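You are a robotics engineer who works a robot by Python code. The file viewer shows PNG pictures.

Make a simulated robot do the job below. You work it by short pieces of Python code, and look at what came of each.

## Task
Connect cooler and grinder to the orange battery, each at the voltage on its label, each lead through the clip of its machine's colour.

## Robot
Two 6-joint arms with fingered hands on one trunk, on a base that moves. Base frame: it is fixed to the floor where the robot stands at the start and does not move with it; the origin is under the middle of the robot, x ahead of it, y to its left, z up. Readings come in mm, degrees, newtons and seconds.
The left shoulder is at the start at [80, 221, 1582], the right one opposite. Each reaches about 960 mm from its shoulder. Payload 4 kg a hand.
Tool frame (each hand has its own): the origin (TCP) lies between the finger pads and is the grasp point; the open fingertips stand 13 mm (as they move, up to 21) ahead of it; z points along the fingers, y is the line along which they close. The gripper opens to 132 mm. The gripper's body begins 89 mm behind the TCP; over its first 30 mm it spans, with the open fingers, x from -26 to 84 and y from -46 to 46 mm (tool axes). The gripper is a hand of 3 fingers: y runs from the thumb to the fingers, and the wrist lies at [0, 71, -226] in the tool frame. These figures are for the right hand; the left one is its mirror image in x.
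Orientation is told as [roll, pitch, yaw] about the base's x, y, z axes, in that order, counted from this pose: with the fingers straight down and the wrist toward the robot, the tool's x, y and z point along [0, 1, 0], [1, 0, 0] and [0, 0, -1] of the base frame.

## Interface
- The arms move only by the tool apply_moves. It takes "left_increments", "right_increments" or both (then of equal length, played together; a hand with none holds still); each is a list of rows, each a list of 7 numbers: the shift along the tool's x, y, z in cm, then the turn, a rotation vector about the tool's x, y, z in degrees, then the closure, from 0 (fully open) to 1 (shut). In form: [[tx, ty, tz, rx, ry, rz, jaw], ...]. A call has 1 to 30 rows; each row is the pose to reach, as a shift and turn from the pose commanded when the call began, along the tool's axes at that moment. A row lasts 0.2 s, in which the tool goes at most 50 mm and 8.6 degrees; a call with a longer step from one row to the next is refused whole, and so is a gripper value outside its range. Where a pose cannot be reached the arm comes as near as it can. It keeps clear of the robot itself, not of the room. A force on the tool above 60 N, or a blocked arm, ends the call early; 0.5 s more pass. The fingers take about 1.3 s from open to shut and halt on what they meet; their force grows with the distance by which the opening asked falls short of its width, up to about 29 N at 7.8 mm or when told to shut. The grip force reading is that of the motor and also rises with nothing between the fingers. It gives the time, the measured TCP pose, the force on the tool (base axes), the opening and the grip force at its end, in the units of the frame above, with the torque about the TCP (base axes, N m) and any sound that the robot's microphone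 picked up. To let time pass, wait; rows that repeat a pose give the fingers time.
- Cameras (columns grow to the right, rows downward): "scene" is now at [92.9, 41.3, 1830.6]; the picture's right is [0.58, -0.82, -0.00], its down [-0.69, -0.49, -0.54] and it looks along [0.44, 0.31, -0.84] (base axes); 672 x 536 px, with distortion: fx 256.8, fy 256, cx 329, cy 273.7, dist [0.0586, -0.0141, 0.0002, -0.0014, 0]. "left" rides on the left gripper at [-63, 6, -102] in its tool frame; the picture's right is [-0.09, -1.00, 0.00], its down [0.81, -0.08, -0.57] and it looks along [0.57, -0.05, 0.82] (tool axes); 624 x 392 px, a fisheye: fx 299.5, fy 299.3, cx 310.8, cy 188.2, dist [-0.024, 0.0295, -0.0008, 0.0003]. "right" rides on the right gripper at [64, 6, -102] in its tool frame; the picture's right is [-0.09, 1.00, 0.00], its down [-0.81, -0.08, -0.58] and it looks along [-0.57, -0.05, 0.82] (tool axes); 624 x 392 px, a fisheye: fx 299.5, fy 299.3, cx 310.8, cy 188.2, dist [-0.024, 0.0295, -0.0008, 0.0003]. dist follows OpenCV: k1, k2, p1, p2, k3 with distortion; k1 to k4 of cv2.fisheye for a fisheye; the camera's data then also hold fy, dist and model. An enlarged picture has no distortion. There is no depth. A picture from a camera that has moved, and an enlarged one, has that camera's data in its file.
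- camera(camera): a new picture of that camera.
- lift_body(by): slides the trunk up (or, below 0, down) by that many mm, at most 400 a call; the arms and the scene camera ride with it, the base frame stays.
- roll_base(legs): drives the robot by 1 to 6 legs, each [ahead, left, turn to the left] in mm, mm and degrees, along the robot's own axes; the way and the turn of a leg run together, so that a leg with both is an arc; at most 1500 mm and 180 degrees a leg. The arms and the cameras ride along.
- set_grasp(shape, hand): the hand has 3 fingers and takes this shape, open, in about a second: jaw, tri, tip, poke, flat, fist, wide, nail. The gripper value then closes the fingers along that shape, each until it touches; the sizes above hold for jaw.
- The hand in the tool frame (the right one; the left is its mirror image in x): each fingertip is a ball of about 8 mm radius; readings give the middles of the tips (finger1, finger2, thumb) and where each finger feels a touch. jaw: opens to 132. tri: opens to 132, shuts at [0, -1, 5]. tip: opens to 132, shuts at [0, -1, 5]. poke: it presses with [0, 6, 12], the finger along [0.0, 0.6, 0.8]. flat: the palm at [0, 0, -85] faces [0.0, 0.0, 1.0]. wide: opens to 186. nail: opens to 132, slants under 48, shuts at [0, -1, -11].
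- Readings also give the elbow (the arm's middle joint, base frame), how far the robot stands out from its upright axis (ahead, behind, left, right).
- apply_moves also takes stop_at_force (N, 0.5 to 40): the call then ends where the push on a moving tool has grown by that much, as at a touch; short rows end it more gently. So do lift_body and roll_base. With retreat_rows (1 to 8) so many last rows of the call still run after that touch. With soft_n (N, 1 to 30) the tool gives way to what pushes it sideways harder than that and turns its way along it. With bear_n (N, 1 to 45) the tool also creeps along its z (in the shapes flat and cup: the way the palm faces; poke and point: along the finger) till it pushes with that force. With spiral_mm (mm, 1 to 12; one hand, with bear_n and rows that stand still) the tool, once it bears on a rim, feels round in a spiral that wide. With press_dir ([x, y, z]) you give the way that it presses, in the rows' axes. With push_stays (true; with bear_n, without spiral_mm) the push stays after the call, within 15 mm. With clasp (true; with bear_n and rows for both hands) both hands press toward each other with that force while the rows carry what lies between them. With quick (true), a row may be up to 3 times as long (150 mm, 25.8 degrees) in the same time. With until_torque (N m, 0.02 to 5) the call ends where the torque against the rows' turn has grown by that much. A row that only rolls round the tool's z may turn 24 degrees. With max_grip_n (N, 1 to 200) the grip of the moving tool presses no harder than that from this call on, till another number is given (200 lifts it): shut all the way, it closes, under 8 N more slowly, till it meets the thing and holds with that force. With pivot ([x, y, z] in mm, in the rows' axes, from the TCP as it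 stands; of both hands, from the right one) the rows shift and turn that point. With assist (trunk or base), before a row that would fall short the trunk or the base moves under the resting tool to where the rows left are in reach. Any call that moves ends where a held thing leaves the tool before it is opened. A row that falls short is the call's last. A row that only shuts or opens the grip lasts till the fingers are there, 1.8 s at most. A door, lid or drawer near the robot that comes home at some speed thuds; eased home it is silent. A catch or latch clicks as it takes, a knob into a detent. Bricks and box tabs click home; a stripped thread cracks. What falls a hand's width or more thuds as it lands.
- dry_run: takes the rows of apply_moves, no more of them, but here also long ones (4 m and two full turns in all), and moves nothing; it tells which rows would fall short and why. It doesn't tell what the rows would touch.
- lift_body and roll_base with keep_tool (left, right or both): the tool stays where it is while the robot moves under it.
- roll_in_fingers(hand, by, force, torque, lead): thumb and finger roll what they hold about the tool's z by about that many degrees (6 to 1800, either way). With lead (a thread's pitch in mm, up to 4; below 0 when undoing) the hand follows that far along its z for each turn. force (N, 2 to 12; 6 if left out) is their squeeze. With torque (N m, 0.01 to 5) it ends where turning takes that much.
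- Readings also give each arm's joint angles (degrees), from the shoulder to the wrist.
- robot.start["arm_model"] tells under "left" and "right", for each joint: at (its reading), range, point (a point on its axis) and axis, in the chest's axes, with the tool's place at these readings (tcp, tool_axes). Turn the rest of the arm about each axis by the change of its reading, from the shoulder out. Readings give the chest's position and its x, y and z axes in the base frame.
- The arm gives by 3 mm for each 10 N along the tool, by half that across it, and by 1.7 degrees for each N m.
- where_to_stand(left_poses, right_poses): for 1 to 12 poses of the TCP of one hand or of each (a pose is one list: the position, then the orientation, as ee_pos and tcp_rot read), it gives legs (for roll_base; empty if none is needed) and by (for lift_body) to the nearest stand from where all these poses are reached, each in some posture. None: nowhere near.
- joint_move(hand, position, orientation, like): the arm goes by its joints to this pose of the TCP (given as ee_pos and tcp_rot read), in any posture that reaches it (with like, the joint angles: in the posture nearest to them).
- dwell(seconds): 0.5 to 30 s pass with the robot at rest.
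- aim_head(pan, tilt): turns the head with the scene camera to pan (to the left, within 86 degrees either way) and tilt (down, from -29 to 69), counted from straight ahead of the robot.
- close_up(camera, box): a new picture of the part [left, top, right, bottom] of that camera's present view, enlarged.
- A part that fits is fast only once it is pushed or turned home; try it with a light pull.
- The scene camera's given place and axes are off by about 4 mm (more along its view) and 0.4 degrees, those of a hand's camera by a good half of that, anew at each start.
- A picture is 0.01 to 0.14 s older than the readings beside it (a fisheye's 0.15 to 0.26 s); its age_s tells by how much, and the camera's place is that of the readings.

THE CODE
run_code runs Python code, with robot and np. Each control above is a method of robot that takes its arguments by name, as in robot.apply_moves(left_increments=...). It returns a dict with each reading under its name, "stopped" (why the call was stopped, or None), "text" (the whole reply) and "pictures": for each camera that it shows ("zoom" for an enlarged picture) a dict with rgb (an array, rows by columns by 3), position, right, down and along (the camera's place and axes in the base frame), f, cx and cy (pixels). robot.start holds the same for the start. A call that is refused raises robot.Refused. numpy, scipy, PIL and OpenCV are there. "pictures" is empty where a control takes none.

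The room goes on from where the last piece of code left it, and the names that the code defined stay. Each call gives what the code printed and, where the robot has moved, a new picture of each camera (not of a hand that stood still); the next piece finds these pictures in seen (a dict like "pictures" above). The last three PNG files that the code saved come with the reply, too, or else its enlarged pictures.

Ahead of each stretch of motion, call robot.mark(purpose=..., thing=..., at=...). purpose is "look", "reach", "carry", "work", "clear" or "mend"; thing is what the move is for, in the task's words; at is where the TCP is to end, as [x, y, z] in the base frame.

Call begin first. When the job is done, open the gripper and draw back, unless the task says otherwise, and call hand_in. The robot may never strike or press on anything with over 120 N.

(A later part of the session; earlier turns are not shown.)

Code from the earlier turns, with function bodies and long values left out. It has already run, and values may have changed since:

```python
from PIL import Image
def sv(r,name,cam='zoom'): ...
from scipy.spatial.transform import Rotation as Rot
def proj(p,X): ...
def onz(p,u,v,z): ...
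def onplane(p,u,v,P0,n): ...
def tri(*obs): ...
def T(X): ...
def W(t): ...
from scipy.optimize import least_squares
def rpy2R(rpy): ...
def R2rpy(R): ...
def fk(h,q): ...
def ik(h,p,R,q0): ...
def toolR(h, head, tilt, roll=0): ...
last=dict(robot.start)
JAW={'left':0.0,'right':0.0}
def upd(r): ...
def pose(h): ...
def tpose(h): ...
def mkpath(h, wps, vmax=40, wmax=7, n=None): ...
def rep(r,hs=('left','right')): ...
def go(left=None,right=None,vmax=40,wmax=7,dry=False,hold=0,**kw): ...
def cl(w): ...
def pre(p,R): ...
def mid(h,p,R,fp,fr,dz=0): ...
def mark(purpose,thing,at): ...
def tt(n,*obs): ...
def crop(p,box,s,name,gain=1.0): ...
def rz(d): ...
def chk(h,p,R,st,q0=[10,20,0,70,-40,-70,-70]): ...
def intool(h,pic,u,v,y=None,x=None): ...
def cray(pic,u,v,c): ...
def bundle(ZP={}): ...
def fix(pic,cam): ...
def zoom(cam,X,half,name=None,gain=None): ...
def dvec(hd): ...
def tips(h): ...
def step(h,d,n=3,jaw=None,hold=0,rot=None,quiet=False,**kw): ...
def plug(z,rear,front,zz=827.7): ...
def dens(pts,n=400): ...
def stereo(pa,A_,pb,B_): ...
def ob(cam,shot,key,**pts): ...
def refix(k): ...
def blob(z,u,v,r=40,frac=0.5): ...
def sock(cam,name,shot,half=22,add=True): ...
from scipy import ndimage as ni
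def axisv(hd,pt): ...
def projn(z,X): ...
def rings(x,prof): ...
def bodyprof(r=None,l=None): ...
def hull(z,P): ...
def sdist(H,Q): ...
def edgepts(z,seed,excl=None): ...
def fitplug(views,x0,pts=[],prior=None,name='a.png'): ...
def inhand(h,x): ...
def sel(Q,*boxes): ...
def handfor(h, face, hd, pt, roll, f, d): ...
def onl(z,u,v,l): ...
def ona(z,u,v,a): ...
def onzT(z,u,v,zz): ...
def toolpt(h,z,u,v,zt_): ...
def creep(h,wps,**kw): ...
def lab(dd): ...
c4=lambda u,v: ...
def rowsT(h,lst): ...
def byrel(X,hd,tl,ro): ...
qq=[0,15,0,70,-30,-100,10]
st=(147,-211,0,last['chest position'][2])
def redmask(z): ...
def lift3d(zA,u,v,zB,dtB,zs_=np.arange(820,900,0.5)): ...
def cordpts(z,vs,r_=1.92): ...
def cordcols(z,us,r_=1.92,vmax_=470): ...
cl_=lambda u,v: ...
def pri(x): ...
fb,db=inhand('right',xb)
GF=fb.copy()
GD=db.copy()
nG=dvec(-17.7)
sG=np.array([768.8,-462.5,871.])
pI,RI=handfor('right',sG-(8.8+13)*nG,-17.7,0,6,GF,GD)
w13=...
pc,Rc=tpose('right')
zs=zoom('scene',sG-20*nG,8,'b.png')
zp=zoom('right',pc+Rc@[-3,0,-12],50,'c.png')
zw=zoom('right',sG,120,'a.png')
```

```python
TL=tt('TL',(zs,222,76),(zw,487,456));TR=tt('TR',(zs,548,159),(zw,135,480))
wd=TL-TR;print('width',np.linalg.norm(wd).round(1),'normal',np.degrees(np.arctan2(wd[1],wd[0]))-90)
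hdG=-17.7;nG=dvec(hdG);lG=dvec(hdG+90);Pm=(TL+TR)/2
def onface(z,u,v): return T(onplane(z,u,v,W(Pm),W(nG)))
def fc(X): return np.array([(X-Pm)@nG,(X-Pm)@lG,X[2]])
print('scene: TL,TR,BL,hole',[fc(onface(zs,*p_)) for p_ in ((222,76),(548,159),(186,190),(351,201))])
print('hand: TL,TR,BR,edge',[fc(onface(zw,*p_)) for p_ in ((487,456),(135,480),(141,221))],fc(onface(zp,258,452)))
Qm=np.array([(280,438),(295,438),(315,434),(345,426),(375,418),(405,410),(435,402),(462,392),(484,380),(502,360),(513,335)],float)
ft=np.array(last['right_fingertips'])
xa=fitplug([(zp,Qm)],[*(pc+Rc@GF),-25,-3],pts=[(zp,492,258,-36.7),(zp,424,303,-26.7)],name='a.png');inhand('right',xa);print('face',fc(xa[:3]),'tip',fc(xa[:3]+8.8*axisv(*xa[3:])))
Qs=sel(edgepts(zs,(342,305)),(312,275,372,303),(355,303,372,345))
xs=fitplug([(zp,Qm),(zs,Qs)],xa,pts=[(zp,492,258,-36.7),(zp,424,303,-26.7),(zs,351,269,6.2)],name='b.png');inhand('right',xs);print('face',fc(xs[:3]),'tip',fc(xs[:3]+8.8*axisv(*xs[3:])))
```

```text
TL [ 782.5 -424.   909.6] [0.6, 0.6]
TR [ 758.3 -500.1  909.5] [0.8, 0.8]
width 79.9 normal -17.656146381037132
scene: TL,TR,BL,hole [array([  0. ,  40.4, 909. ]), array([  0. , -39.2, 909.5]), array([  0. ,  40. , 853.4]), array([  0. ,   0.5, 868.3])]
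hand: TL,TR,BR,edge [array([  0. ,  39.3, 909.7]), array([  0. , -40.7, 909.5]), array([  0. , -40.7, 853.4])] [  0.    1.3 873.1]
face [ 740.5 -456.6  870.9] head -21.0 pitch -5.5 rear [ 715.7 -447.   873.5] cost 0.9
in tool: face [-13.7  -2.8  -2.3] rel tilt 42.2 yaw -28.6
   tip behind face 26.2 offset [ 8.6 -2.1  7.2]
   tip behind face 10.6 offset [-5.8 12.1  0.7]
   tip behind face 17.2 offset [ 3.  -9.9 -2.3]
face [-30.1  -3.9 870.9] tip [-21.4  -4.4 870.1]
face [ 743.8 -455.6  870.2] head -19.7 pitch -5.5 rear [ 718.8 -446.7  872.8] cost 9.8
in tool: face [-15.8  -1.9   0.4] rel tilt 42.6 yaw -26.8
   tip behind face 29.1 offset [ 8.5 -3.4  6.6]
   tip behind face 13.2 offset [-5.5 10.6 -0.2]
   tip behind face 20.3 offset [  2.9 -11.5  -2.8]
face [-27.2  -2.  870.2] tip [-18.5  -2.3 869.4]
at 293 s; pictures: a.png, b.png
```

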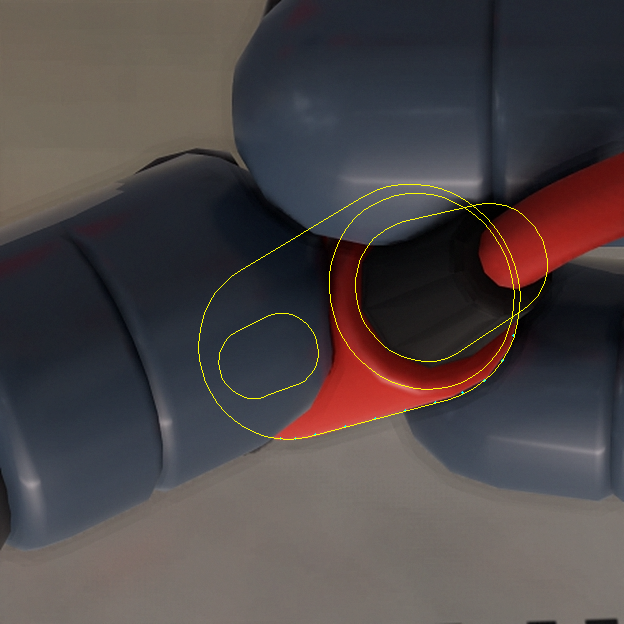

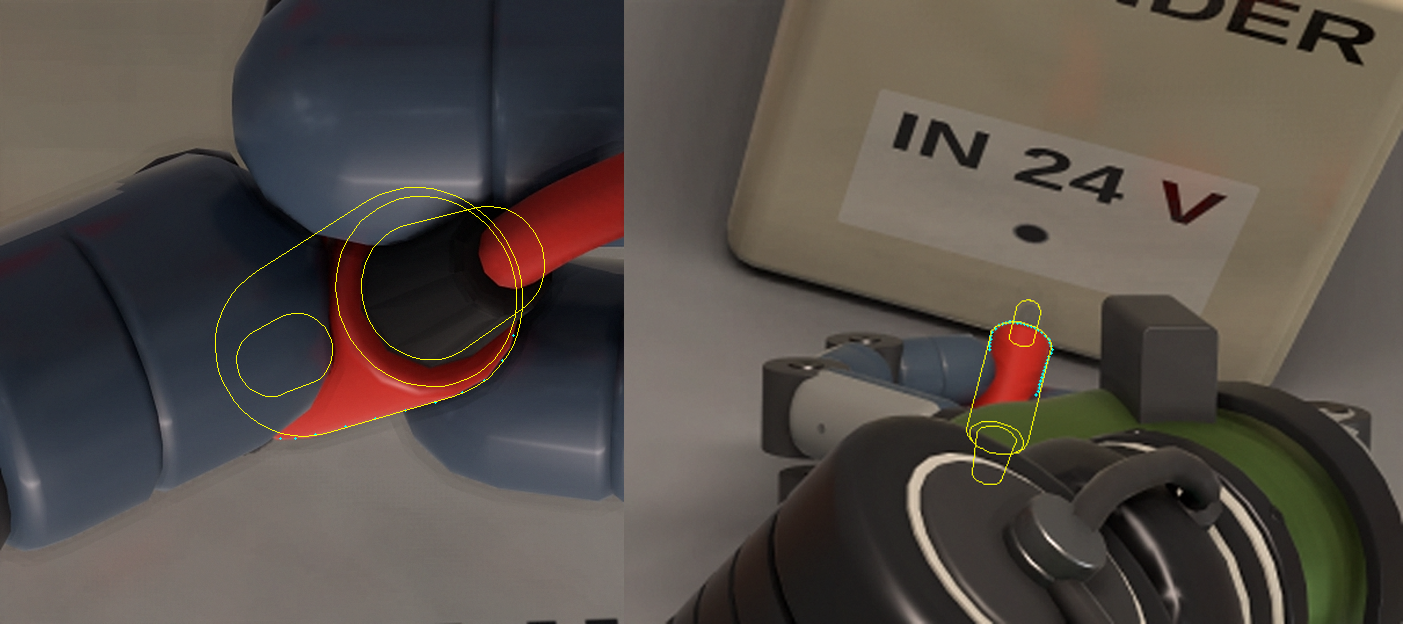

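```python
def squareup(x,tip_to,hd,pt=0):
    pc,Rc=tpose('right');tip=x[:3]+8.8*axisv(x[3],x[4]);have=axisv(x[3],x[4]);want=axisv(hd,pt)
    ax=np.cross(have,want);Rd=Rot.from_rotvec(ax/np.linalg.norm(ax)*np.arcsin(np.linalg.norm(ax))).as_matrix()
    return np.array(tip_to)+Rd@(pc-tip),Rd@Rc
hole=Pm+0.4*lG;hole[2]=868.4
pn,Rn=squareup(xs,hole-6*nG,hdG)
print(pn,chk('right',pn+15*nG,Rn,st,qq)[:3],'cam low',pn+Rn@[84,0,-89])
mark('work',"grinder's lead, grinder plug: press it into the grinder's socket",pn+15*nG)
go(right=[(pn,Rn,None)],vmax=5,wmax=2,hold=2)
print(last['right_fingertips'])
pc,Rc=tpose('right')
zs=zoom('scene',sG-20*nG,14,'b.png')
zp=zoom('right',pc+Rc@[-3,0,-12],50,'c.png')
zw=zoom('right',sG,120,'a.png')
```

```text
[ 744.9 -456.   857.5] (array([ -6.7,   3.5,   0. ,  67.6, -64.8, -51.5, -34.3]), np.float64(0.0), 63) cam low [ 622.7 -459.6  860.8]
t 294.7 stopped None {}
right T [ 745.9 -457.1  858. ] F [ 0.2  0.6 -0.2] M [0.04, 0.0, -0.01] w 3.5 gf 18.0 q [-7.9, 1.1, 0.0, 70.3, -65.1, -52.5, -33.5]
   left_mean force [-0.16, 0.06, -0.08]
   right_mean force [0.05, 0.1, -0.12]
   right_touch [[6.5, 8.6, -15.6], [-8.6, 8.9, -10.2], [-1.4, -0.1, -13.2]]
   right joints allow a turn about the tool's z of [270.0, -70.0]
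[[11.9, 4.4, -12.7], [-12.6, 13.1, -8.7], [0.5, -6.6, -16.1]]
at 295 s; pictures: scene, right, b.png, c.png, a.png
```

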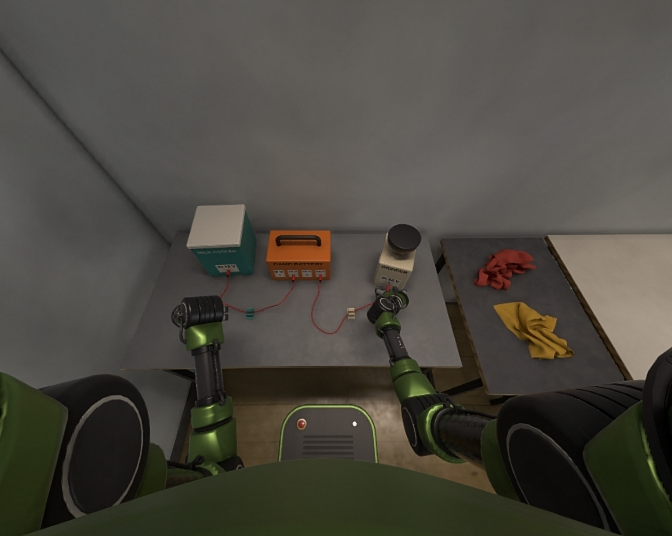

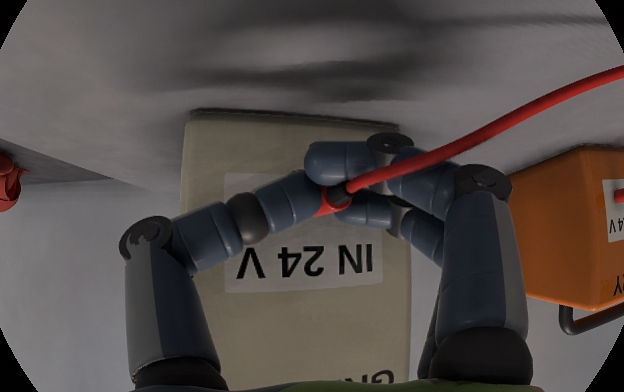

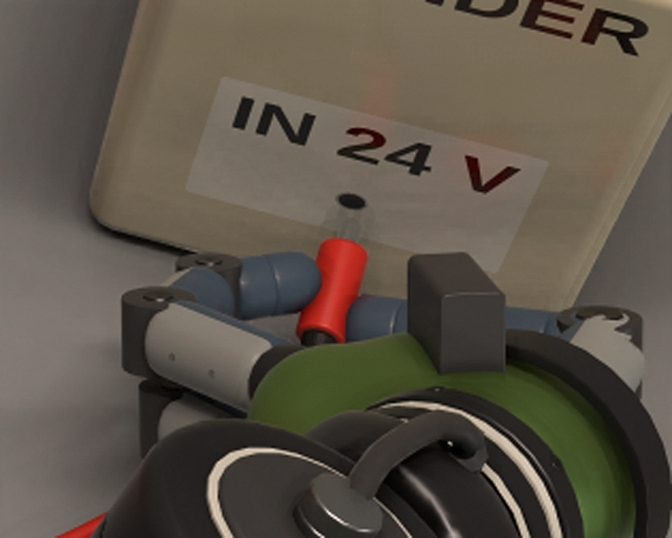

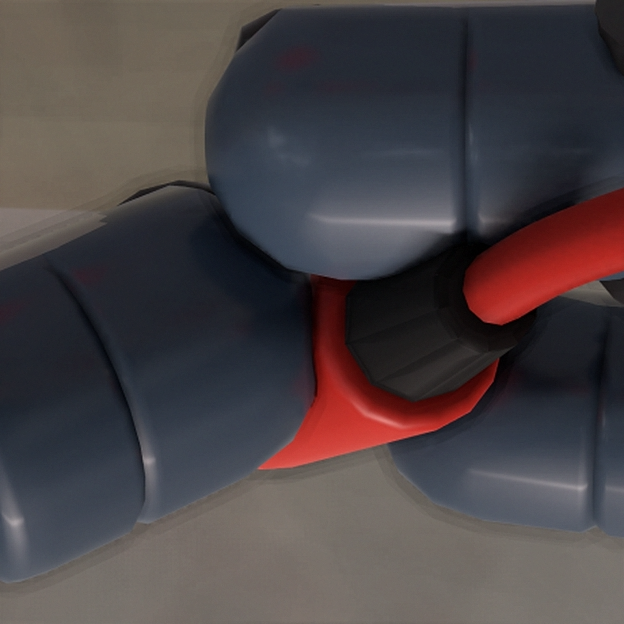

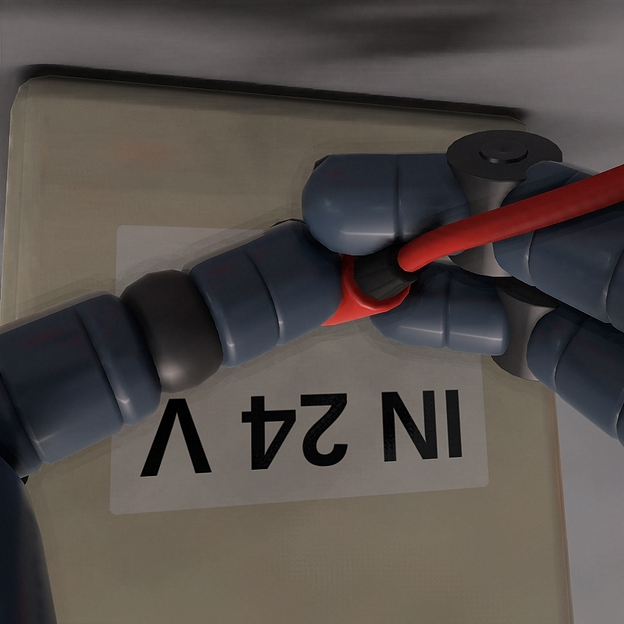

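```python
hs=[fc(onface(zw,*p_)) for p_ in ((489,486),(110,515),(117,225))];print(hs)
ref=np.array([[0,40.5,909.3],[0,-39.4,909.3],[0,-39.4,853.4]])
def reg(z,pxs):
    def res(d):
        q=dict(z);q['position']=z['position']+W(d)
        return np.concatenate([(fc(onface(q,*p_))-r_)[1:] for p_,r_ in zip(pxs,ref)])
    s=least_squares(res,np.zeros(3));print('shift',s.x,'res',s.fun);return W(s.x)
sh=reg(zw,((489,486),(110,515),(117,225)))
zq=dict(zp);zq['position']=zp['position']+sh
Qm=np.array([(262,468),(278,468),(298,464),(328,457),(358,450),(388,443),(418,435),(445,425),(467,413),(485,394),(496,368)],float)
Qs=sel(edgepts(zs,(342,270)),(312,234,372,254),(352,254,372,290),(295,305,312,335))
xs=fitplug([(zq,Qm),(zs,Qs)],[*(hole-14.8*nG),hdG,0],pts=[(zq,476,294,-36.7),(zq,408,338,-26.7),(zs,320,332,-26.7)],name='b.png');inhand('right',xs)
ax_=axisv(*xs[3:]);print('face',fc(xs[:3]),'tip',fc(xs[:3]+8.8*ax_),'rear',fc(xs[:3]-26.7*ax_),'hole',fc(onface(zs,351,201)))
```

```text
[array([  0. ,  38.5, 911.5]), array([  0. , -41.3, 911.6]), array([  0. , -41.5, 855.6])]
shift [ 0.7  1.9 -2.2] res [-0.  -0.   0.1  0.1 -0.  -0. ]
face [ 756.7 -458.   868.6] head -19.9 pitch 0.2 rear [ 731.6 -448.9  868.5] cost 9.8
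in tool: face [-15.1  -1.6   0.3] rel tilt 42.1 yaw -29.4
   tip behind face 28.4 offset [ 8.7 -4.3  6. ]
   tip behind face 13.0 offset [-5.9 10.  -0.3]
   tip behind face 19.3 offset [  3.1 -12.   -3.5]
face [-14.2  -0.3 868.6] tip [ -5.4  -0.6 868.6] rear [-40.9   0.7 868.5] hole [  0.    0.6 868.2]
at 295 s; pictures: b.png
```

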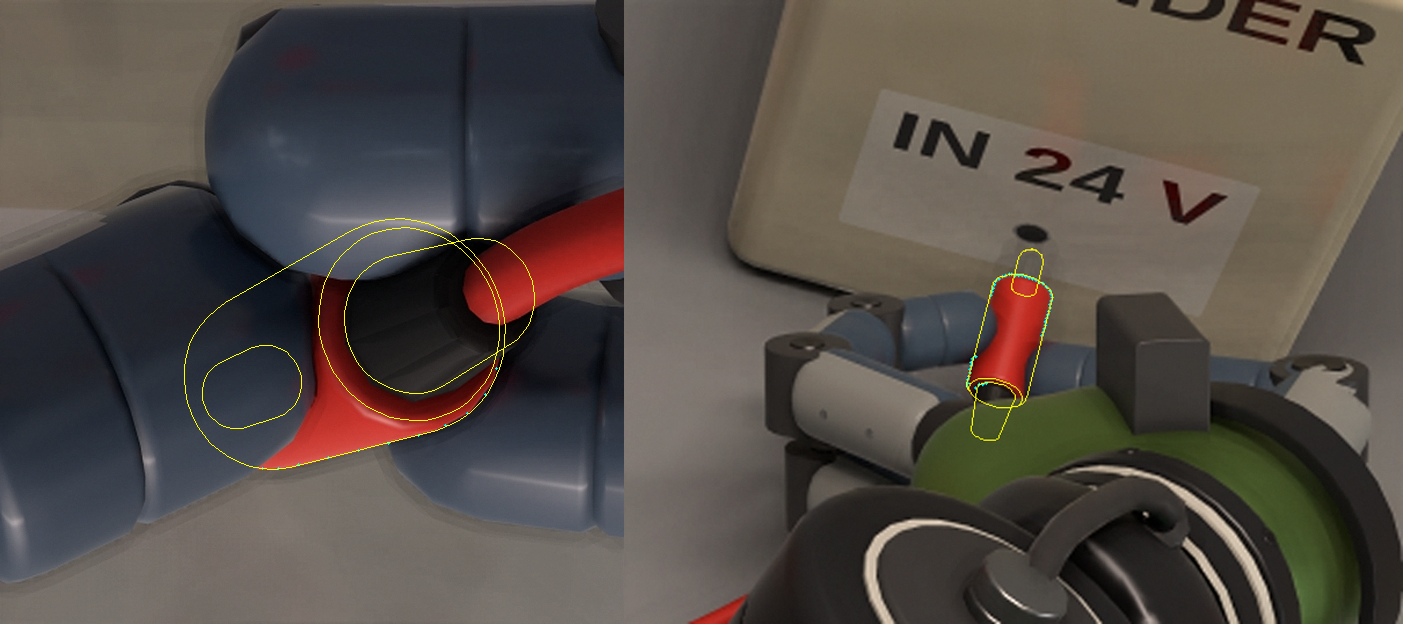

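```python
for nm,px,zzs in (('thumb outer',(598,307),(885,895,905)),('thumb mid',(530,310),(880,890)),('finger knuckle',(205,254),(880,890)),('front ball',(295,252),(870,876))): print(nm,[fc(onzT(zs,*px,z_)) for z_ in zzs])
print([fc(pc+Rc@np.array(c)) for c in ([-13,-72,-50],[-18,11,0],[-24,45,-30])])
pn,Rn=squareup(xs,Pm-3.0*nG+0.6*lG+[0,0,868.3-Pm[2]],hdG)
go(right=[(pn,Rn,None),(pn+3*nG,Rn,None),(pn+6.5*nG,Rn,None)],vmax=1.8,wmax=1.2,hold=2,stop_at_force=4)
print(last['right_fingertips'])
pc,Rc=tpose('right')
zs=zoom('scene',sG-20*nG,14,'b.png')
zp=zoom('right',pc+Rc@[-3,0,-12],50,'c.png')
```

```text
thumb outer [array([-21.9, -60.5, 885. ]), array([-28.1, -59. , 895. ]), array([-34.2, -57.4, 905. ])]
thumb mid [array([-24.7, -45.6, 880. ]), array([-30.7, -44.2, 890. ])]
finger knuckle [array([-32.9,  33.1, 880. ]), array([-38.9,  33.6, 890. ])]
front ball [array([-19.7,  11.4, 870. ]), array([-23.3,  11.8, 876. ])]
[array([-26.7, -77.5, 905.5]), array([-16.7,  12.3, 870.3]), array([-44.4,  39.8, 894.2])]
t 296.9 stopped None {}
right T [ 752.6 -457.7  858.7] F [-1.9  0.   0.6] M [-0.02, -0.06, 0.0] w 3.0 gf 18.0 q [-6.6, 1.8, 0.0, 69.5, -65.1, -49.5, -35.3]
   left_mean force [0.05, 0.59, -0.18]
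   right_mean force [-2.27, -0.54, 1.05]
   right_touch [[6.3, 8.7, -16.8], [-8.8, 10.5, -9.8], [-2.1, -0.2, -12.0]]
   right joints allow a turn about the tool's z of [270.0, -70.0]
[[11.9, 4.4, -12.7], [-12.6, 13.1, -8.7], [0.5, -6.6, -16.1]]
at 297 s; pictures: scene, right, b.png, c.png
```

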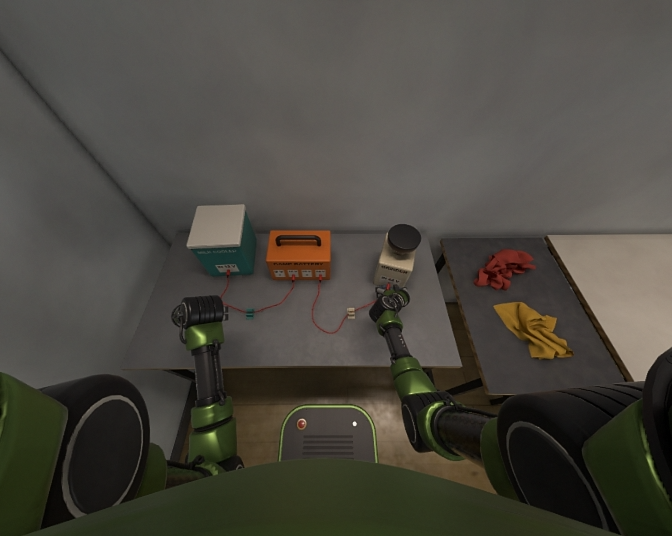

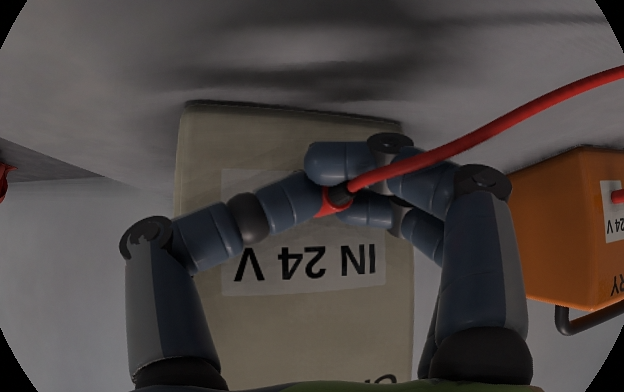

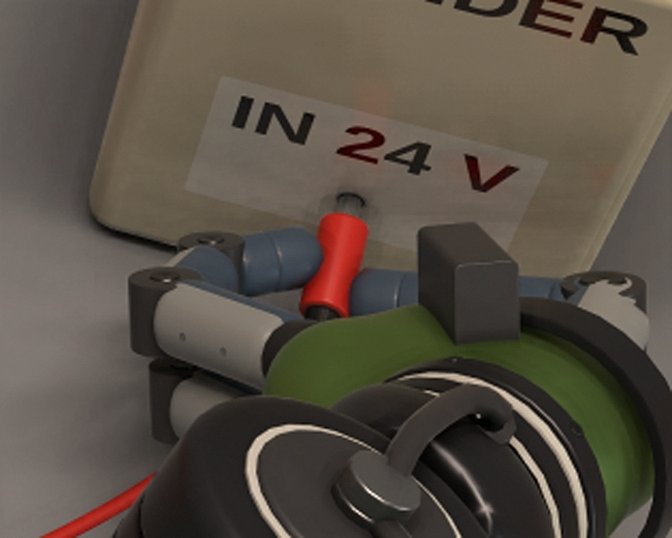

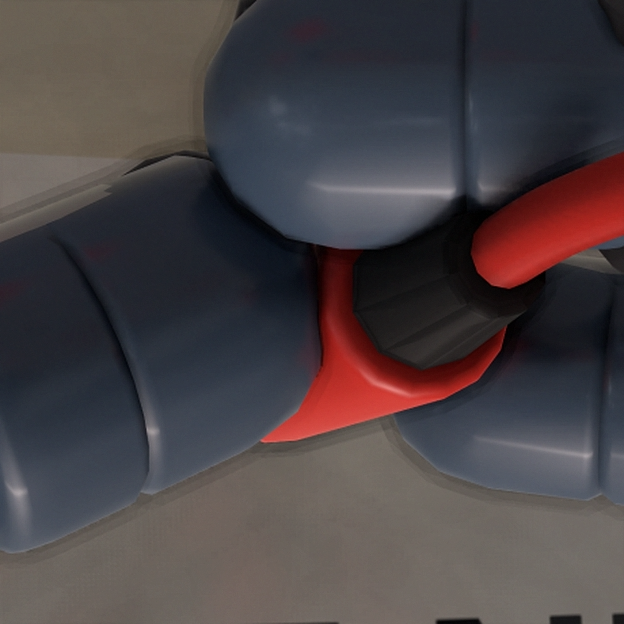

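```python
r=creep('right',[nG*k+[0,0,0.4] for k in (1,2.5,4,5.5,7,8,8,8)],stop_at_force=10)
print(last['right_fingertips'])
pc,Rc=tpose('right')
zs=zoom('scene',sG-20*nG,14,'b.png')
zp=zoom('right',pc+Rc@[-3,0,-12],50,'c.png')
```

```text
t 298.7 stopped None {}
right T [ 756.3 -461.   858.1] F [-9.6  2.5  0.9] M [-0.04, -0.14, 0.06] w 3.0 gf 18.3 q [-6.2, 2.6, 0.0, 68.3, -65.3, -49.0, -35.3]
   left_mean force [-0.25, 0.01, -0.29]
   right_mean force [-9.9, -2.46, 0.28]
   right_touch [[6.2, 9.2, -15.9], [-8.7, 10.1, -9.7], [-2.0, 1.4, -13.0]]
   right joints allow a turn about the tool's z of [270.0, -70.0]
[[11.9, 4.4, -12.7], [-11.9, 14.6, -8.5], [0.7, -5.4, -15.8]]
at 299 s; pictures: scene, right, b.png, c.png
```

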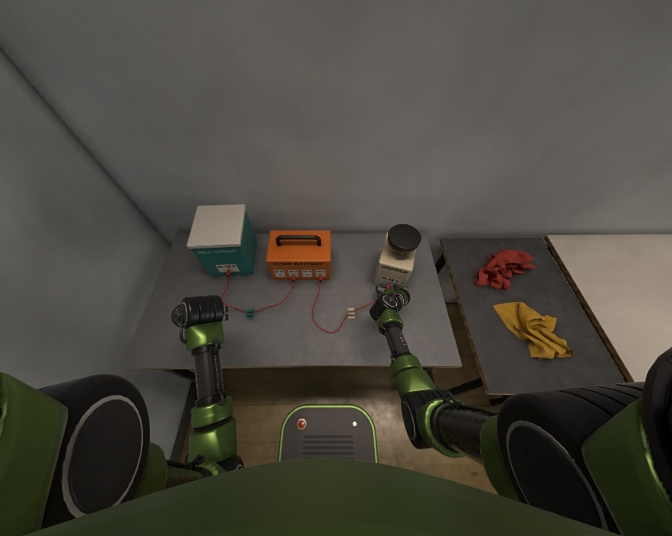

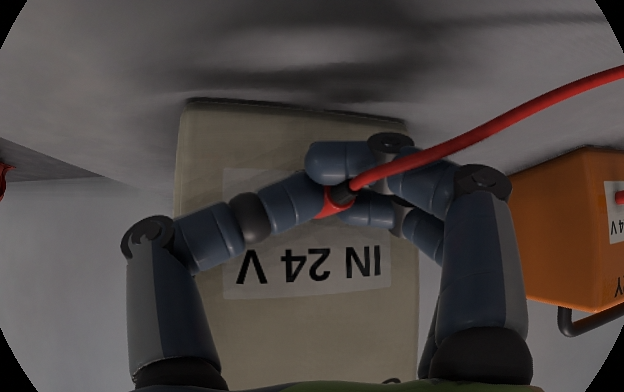

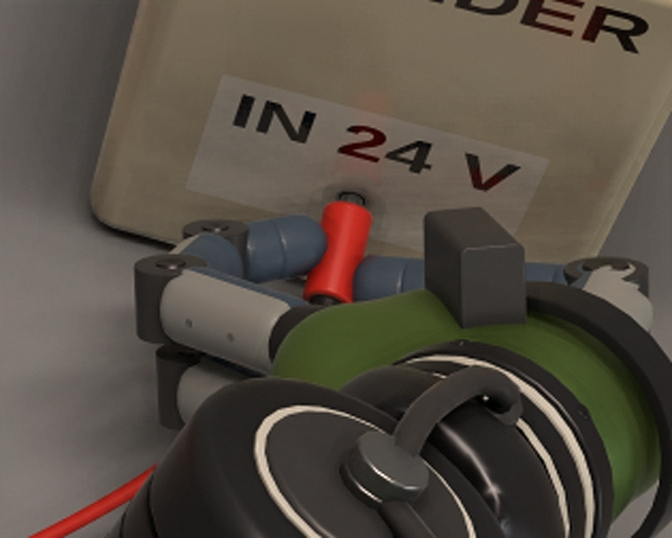

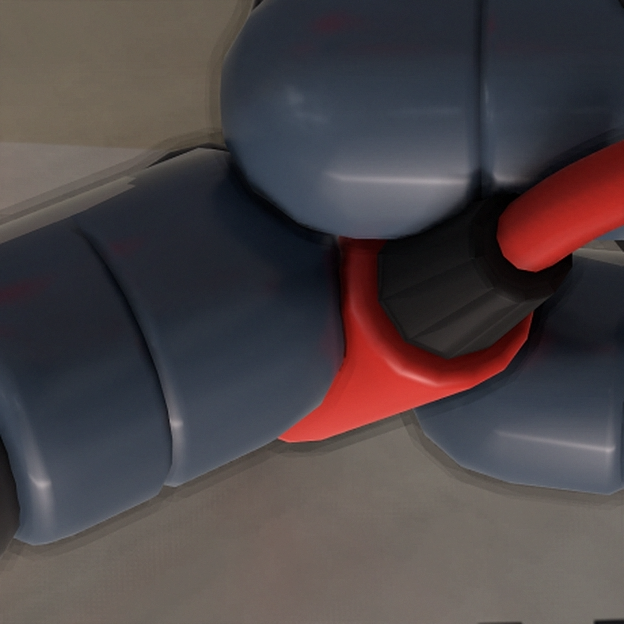

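```python
r=creep('right',[nG*k+[0,0,0.2] for k in (0.8,1.6,2.4,3.2,3.8,3.8,3.8)],stop_at_force=5)
print(last['right_fingertips'])
pc,Rc=tpose('right')
zs=zoom('scene',sG-20*nG,14,'b.png')
zp=zoom('right',pc+Rc@[-3,0,-12],50,'c.png')
```

```text
t 300.3 stopped None {'heard': 'snap'}
right T [ 758.9 -461.6  858. ] F [-7.9  2.4  0.2] M [-0.02, -0.09, 0.05] w 3.0 gf 17.9 q [-5.8, 3.1, 0.0, 67.9, -64.9, -48.5, -35.7]
   left_mean force [-0.07, 0.26, 0.33]
   right_mean force [-8.35, -3.19, 0.52]
   right_touch [[5.7, 9.6, -15.9], [-9.5, 9.3, -10.1], [-2.7, -0.2, -11.6]]
   right joints allow a turn about the tool's z of [270.0, -70.0]
   heard snap
[[11.9, 4.4, -12.7], [-11.9, 14.6, -8.5], [0.7, -5.4, -15.8]]
at 300 s; pictures: scene, right, b.png, c.png
```

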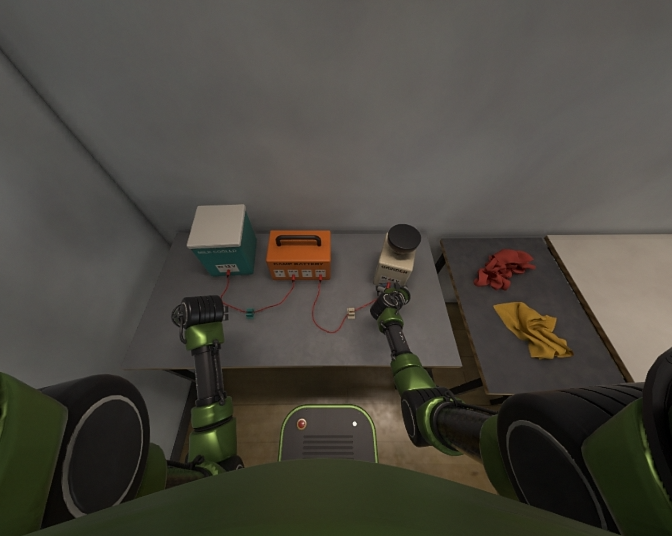

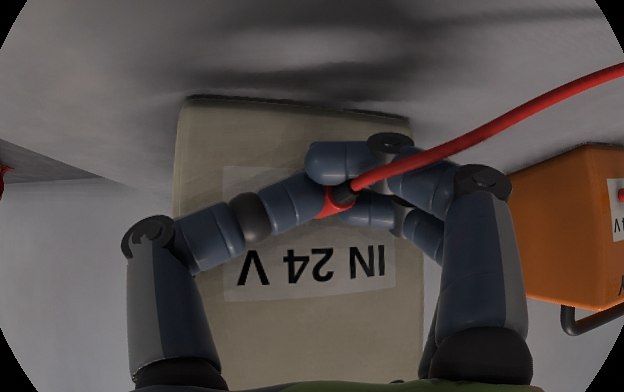

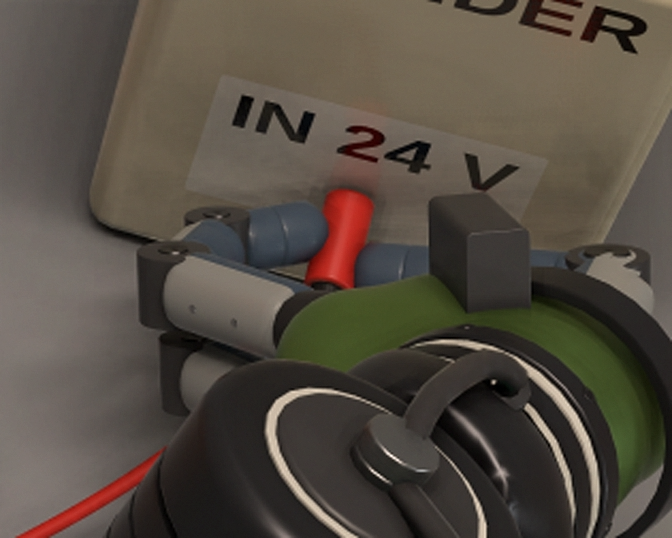

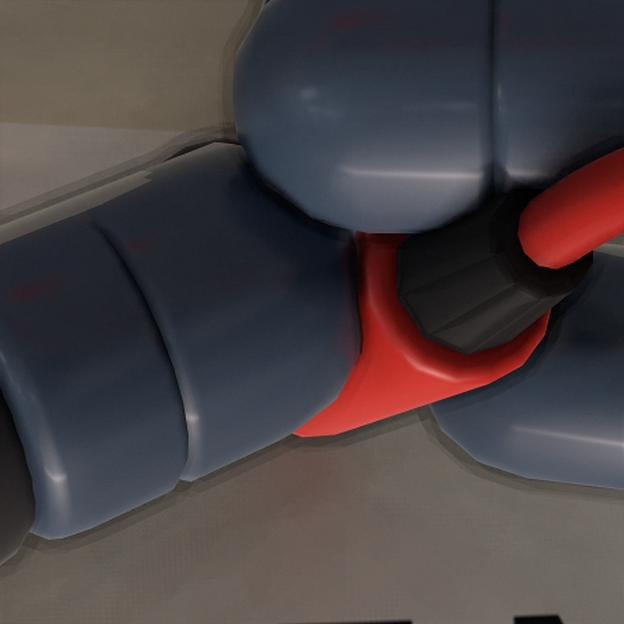

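```python
mark('work',"grinder's lead, grinder plug: light pull to check it",pc-4*nG)
r=creep('right',[-nG*k for k in (1.5,3,4.5,5.5,6.2,6.2,6.2)])
zs=zoom('scene',sG-20*nG,14,'b.png')
```

```text
t 301.8 stopped None {}
right T [ 760.  -460.7  858. ] F [-0.  -1.5  0.3] M [0.02, -0.0, -0.03] w 2.2 gf 17.9 q [-6.0, 2.7, 0.0, 68.7, -64.6, -48.9, -35.9]
   left_mean force [-0.03, 0.43, 0.17]
   right_mean force [1.19, -1.46, 0.72]
   right_touch [[5.7, 9.2, -16.7], [-9.0, 9.9, -9.4], [-1.2, -0.6, -12.7]]
   right joints allow a turn about the tool's z of [270.0, -70.0]
at 302 s; pictures: scene, b.png
```

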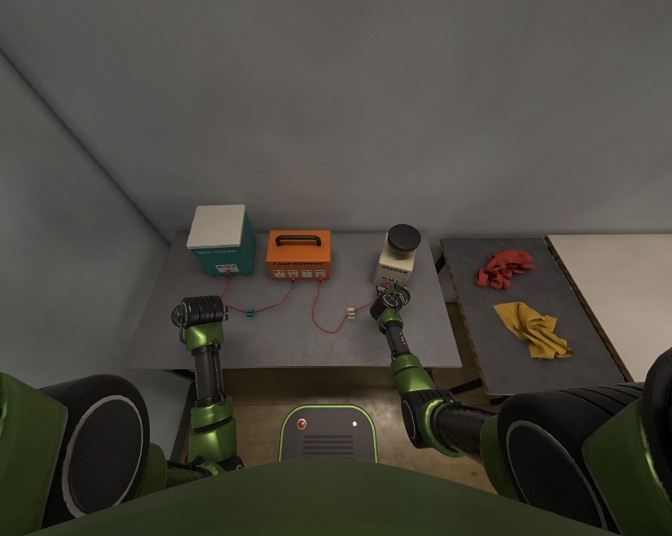

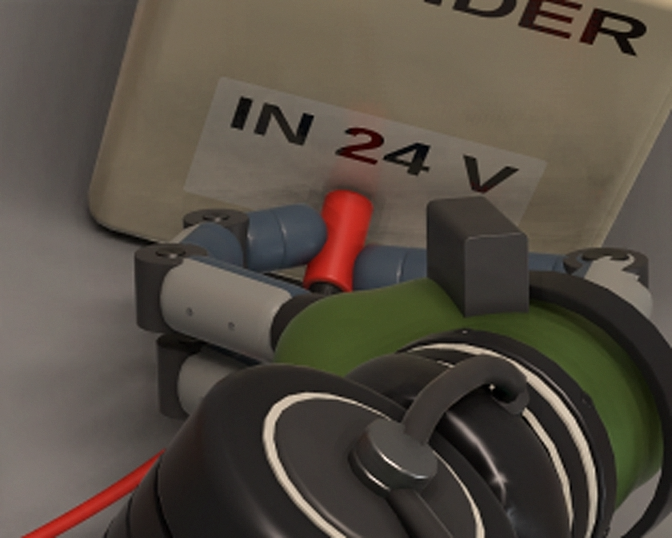

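```python
r=creep('right',[-nG*k for k in (0.8,1.5,1.5,1.5)])
print('pull',T(last['right_mean force'])@nG)
zs=zoom('scene',sG-20*nG,14,'b.png')
pc,Rc=tpose('right')
zw=zoom('right',pc+Rc@[10,15,-20],150,'a.png')
```

```text
t 302.7 stopped None {}
right T [ 759.7 -460.4  858. ] F [ 3.8 -2.2  1.8] M [-0.0, 0.01, -0.02] w 1.8 gf 18.4 q [-6.0, 2.5, 0.0, 68.9, -64.6, -48.8, -35.9]
   left_mean force [0.13, 0.01, -0.26]
   right_mean force [3.72, 0.45, 1.41]
   right_touch [[5.6, 8.8, -15.6], [-8.8, 10.4, -9.5], [-1.9, -0.6, -11.9]]
   right joints allow a turn about the tool's z of [270.0, -70.0]
pull 3.70298349739564
at 303 s; pictures: scene, b.png, a.png
```

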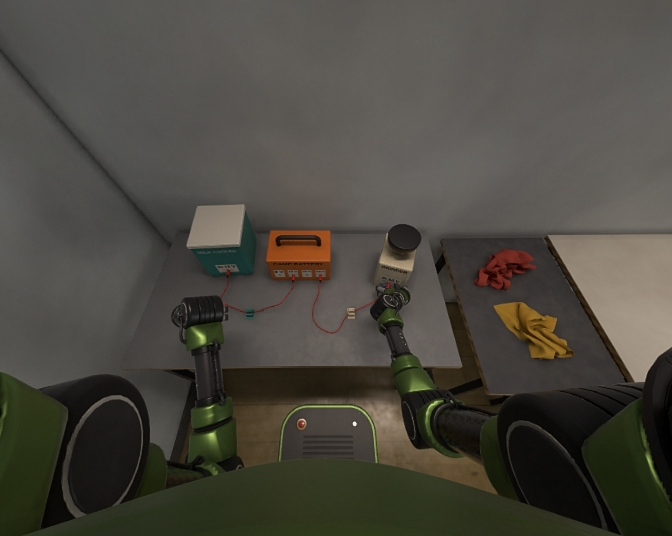

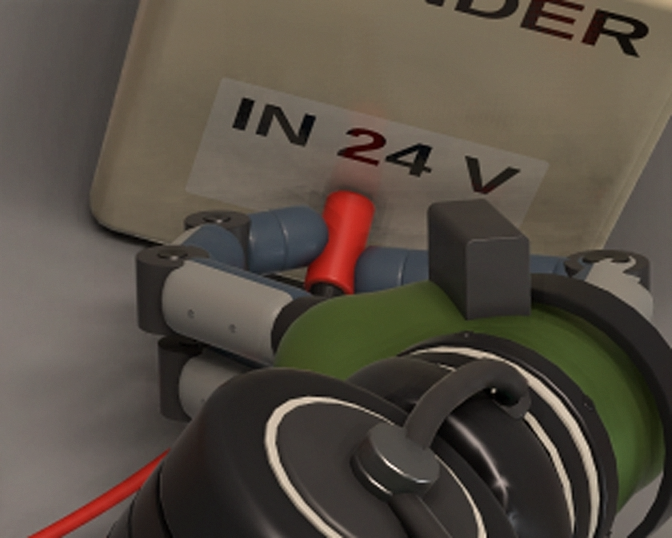

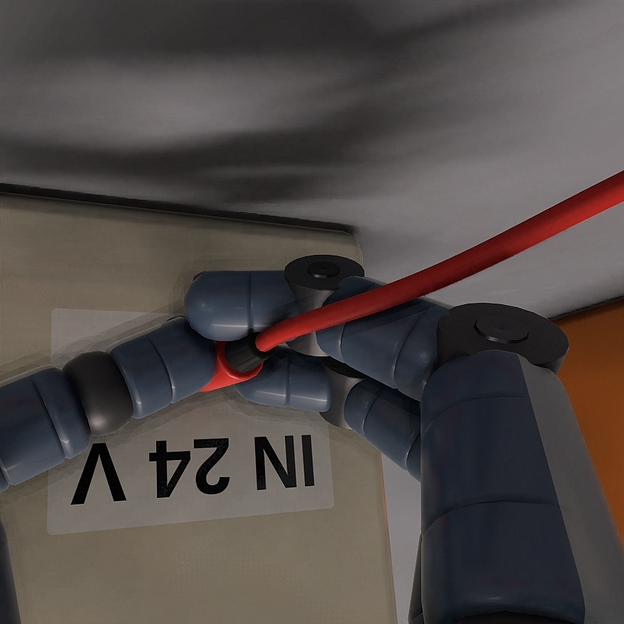

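```python
pc,Rc=tpose('right');ty,tz=Rc[:,1],Rc[:,2]
lst=[(1.3*nG,1),(1.3*nG,cl(11)),(1.0*nG+1*ty,cl(14)),(-1*nG+4*ty,cl(24)),(-3*nG+9*ty,cl(34)),(-4*nG+14*ty-1*tz,cl(44)),(-4*nG+17*ty-6*tz,cl(46)),(-4*nG+18*ty-18*tz,cl(46)),(-4*nG+18*ty-36*tz,cl(48)),(-4*nG+18*ty-52*tz,cl(52))]
mark('clear',"grinder's lead, grinder plug",pc+lst[-1][0])
rows=rowsT('right',lst)
print(robot.dry_run(right_increments=rows)['text'][:80])
r=upd(robot.apply_moves(right_increments=rows));JAW['right']=cl(52);rep(r,['right'])
zs=zoom('scene',sG-20*nG,14,'b.png')
zw=zoom('right',sG-20*nG,120,'a.png')
```

```text
every row is in reach
right fingertips at the last pose, as now bent (base frame
t 305.7 stopped None {}
right T [ 714.9 -441.6  892.7] F [-0.2 -0.6  0.2] M [-0.01, 0.01, -0.02] w 51.2 gf 0.1 q [-10.2, -5.9, 0.0, 84.3, -60.0, -55.7, -41.6]
   right joints allow a turn about the tool's z of [260.0, -60.0]
at 306 s; pictures: scene, right, b.png, a.png
```

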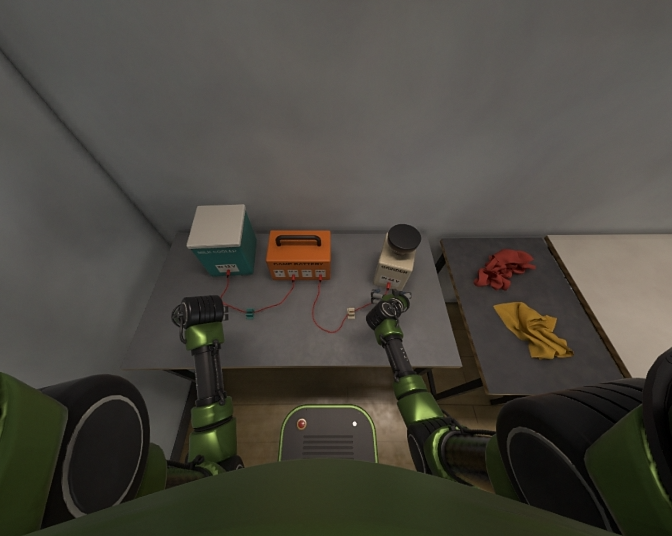

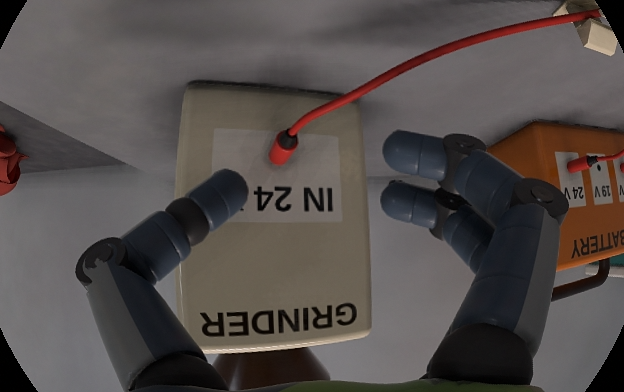

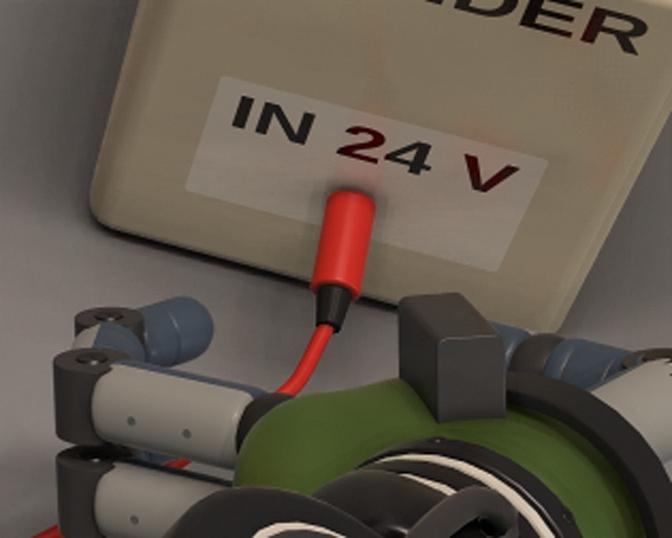

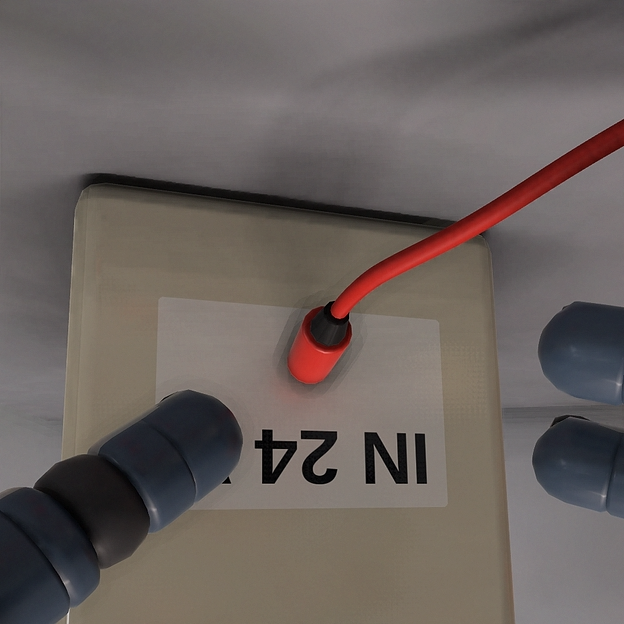

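```python
pc,Rc=tpose('right');pl_,Rl_=tpose('left')
mark('clear',"both leads",[590,-510,1000])
wR=[(pc-45*Rc[:,2],Rc,cl(70)),([590,-510,1000],toolR('right',0,28,0),0.0)]
wL=[(pl_,Rl_,0.0)]
go(right=wR,left=wL,vmax=35,wmax=5,dry=True)
go(right=wR,left=wL,vmax=35,wmax=5,hold=2)
za=zoom('scene',[700,-130,840],130,'a.png')
zb1=zoom('scene',[657,-303,832],14,'b.png')
zb2=zoom('scene',[657,100,832],14,'c.png')
```

```text
8 every row is in reach
left fingertips at the last pose, as now bent (base frame): [[395.0, 413.0, 1025.0], [412.0, 427.0, 1034.0], [375.0, 456.0, 1031.0]]
right fingertips at the last pose, as now bent (base frame): [[743.0, -81.0, 1004.0], [761.0, -69.0, 1014.0], [789.0, -133.0, 1010.0]]
t 307.9 stopped None {}
left T [ 571.6  151.9 1018.7] F [ 0.4  0.1 -0.1] M [-0.01, -0.02, 0.02] w 131.7 gf 0.0 q [14.0, -16.2, 0.0, 123.6, -36.6, -81.2, -93.7]
right T [ 590.6 -513.1 1004.1] F [-0.3 -0.1  0.1] M [0.02, -0.02, 0.01] w 131.9 gf 0.0 q [1.8, -19.0, 0.0, 121.4, -40.3, -76.7, -81.6]
   left_mean force [0.23, -0.06, -0.01]
   right_mean force [0.04, -0.76, -0.11]
   left joints allow a turn about the tool's z of [40.0, -50.0]
   right joints allow a turn about the tool's z of [60.0, -60.0]
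at 308 s; pictures: scene, right, left, a.png, b.png, c.png
```

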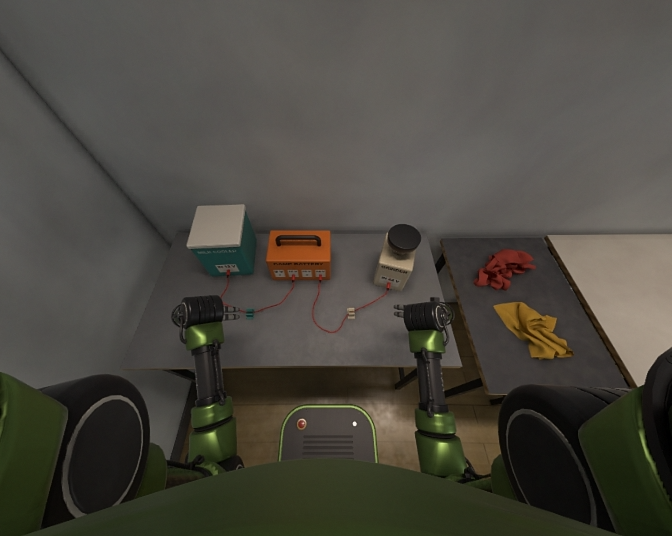

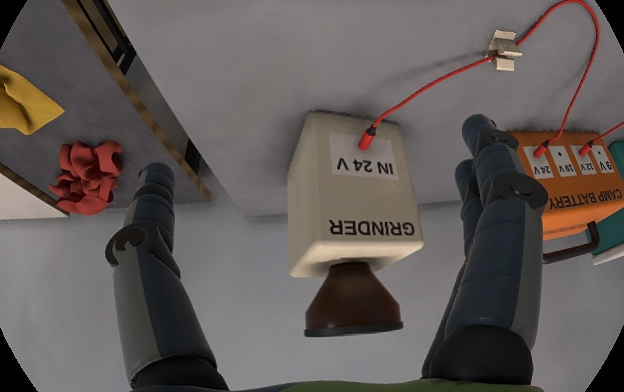

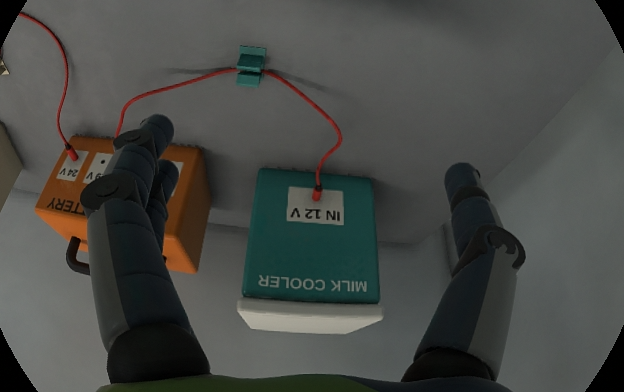

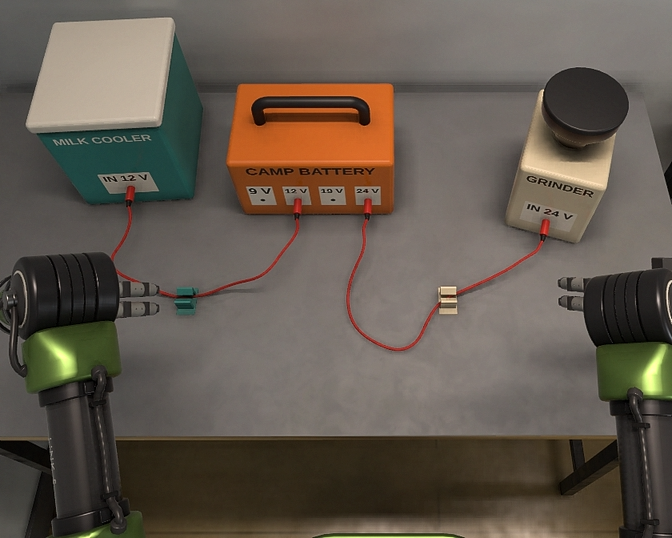

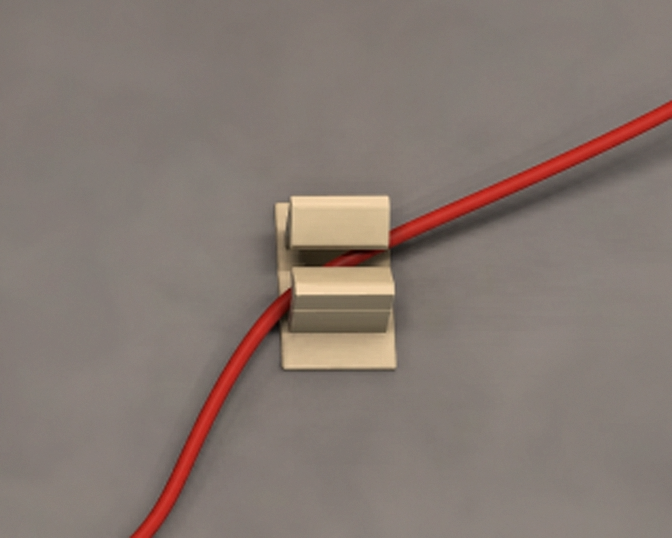

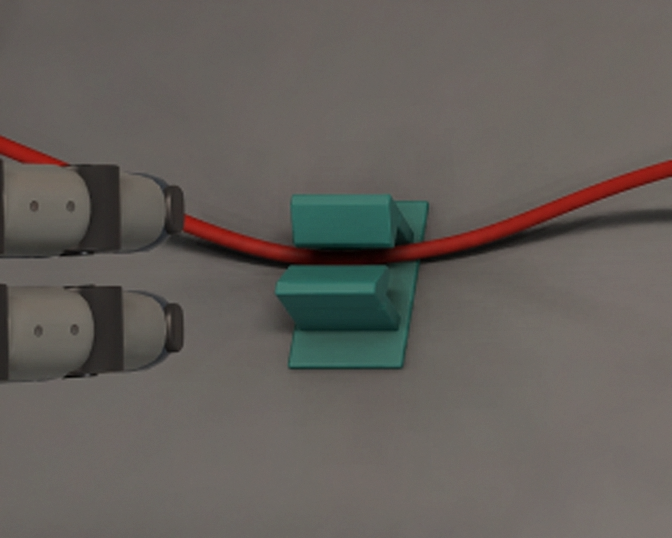

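```python
zr1=zoom('right',[657,-303,832],26)
zl1=zoom('left',[657,100,832],26)
Image.fromarray(np.hstack([zr1['show'],zl1['show']])).save('a.png')
dA=ni.distance_transform_edt(redmask(zr1));dS=ni.distance_transform_edt(redmask(zb1))
for u in (270,285,400,420): print('beige',u,*lift3d(zb1,u,dS[:,u].argmax(),zr1,dA,np.arange(818,850,0.5)))
dB=ni.distance_transform_edt(redmask(zl1));dS2=ni.distance_transform_edt(redmask(zb2))
for u in (260,280,410,430): print('teal',u,*lift3d(zb2,u,dS2[:,u].argmax(),zl1,dB,np.arange(818,850,0.5)))
p1_=zoom('scene',[800,-126,871],22);p2_=zoom('scene',[815,199,871],14)
Image.fromarray(np.hstack([p1_['show'],p2_['show']])).save('b.png')
p3_=zoom('right',[790,-182,871],26);p4_=zoom('right',[755,-457,871],26)
Image.fromarray(np.hstack([p3_['show'],p4_['show']])).save('c.png')
```

```text
beige 270 [ 645.4 -287.7  827.5] 12.4
beige 285 [ 654.3 -292.3  818. ] 0.0
beige 400 [ 664.9 -320.   833. ] 12.2
beige 420 [ 666.8 -324.9  834. ] 11.7
teal 260 [664.  118.3 830. ] 14.7
teal 280 [663.1 113.5 829. ] 15.5
teal 410 [661.7  80.5 833. ] 6.2
teal 430 [664.2  77.1 828.5] 16.0
at 308 s; pictures: a.png, b.png, c.png
```

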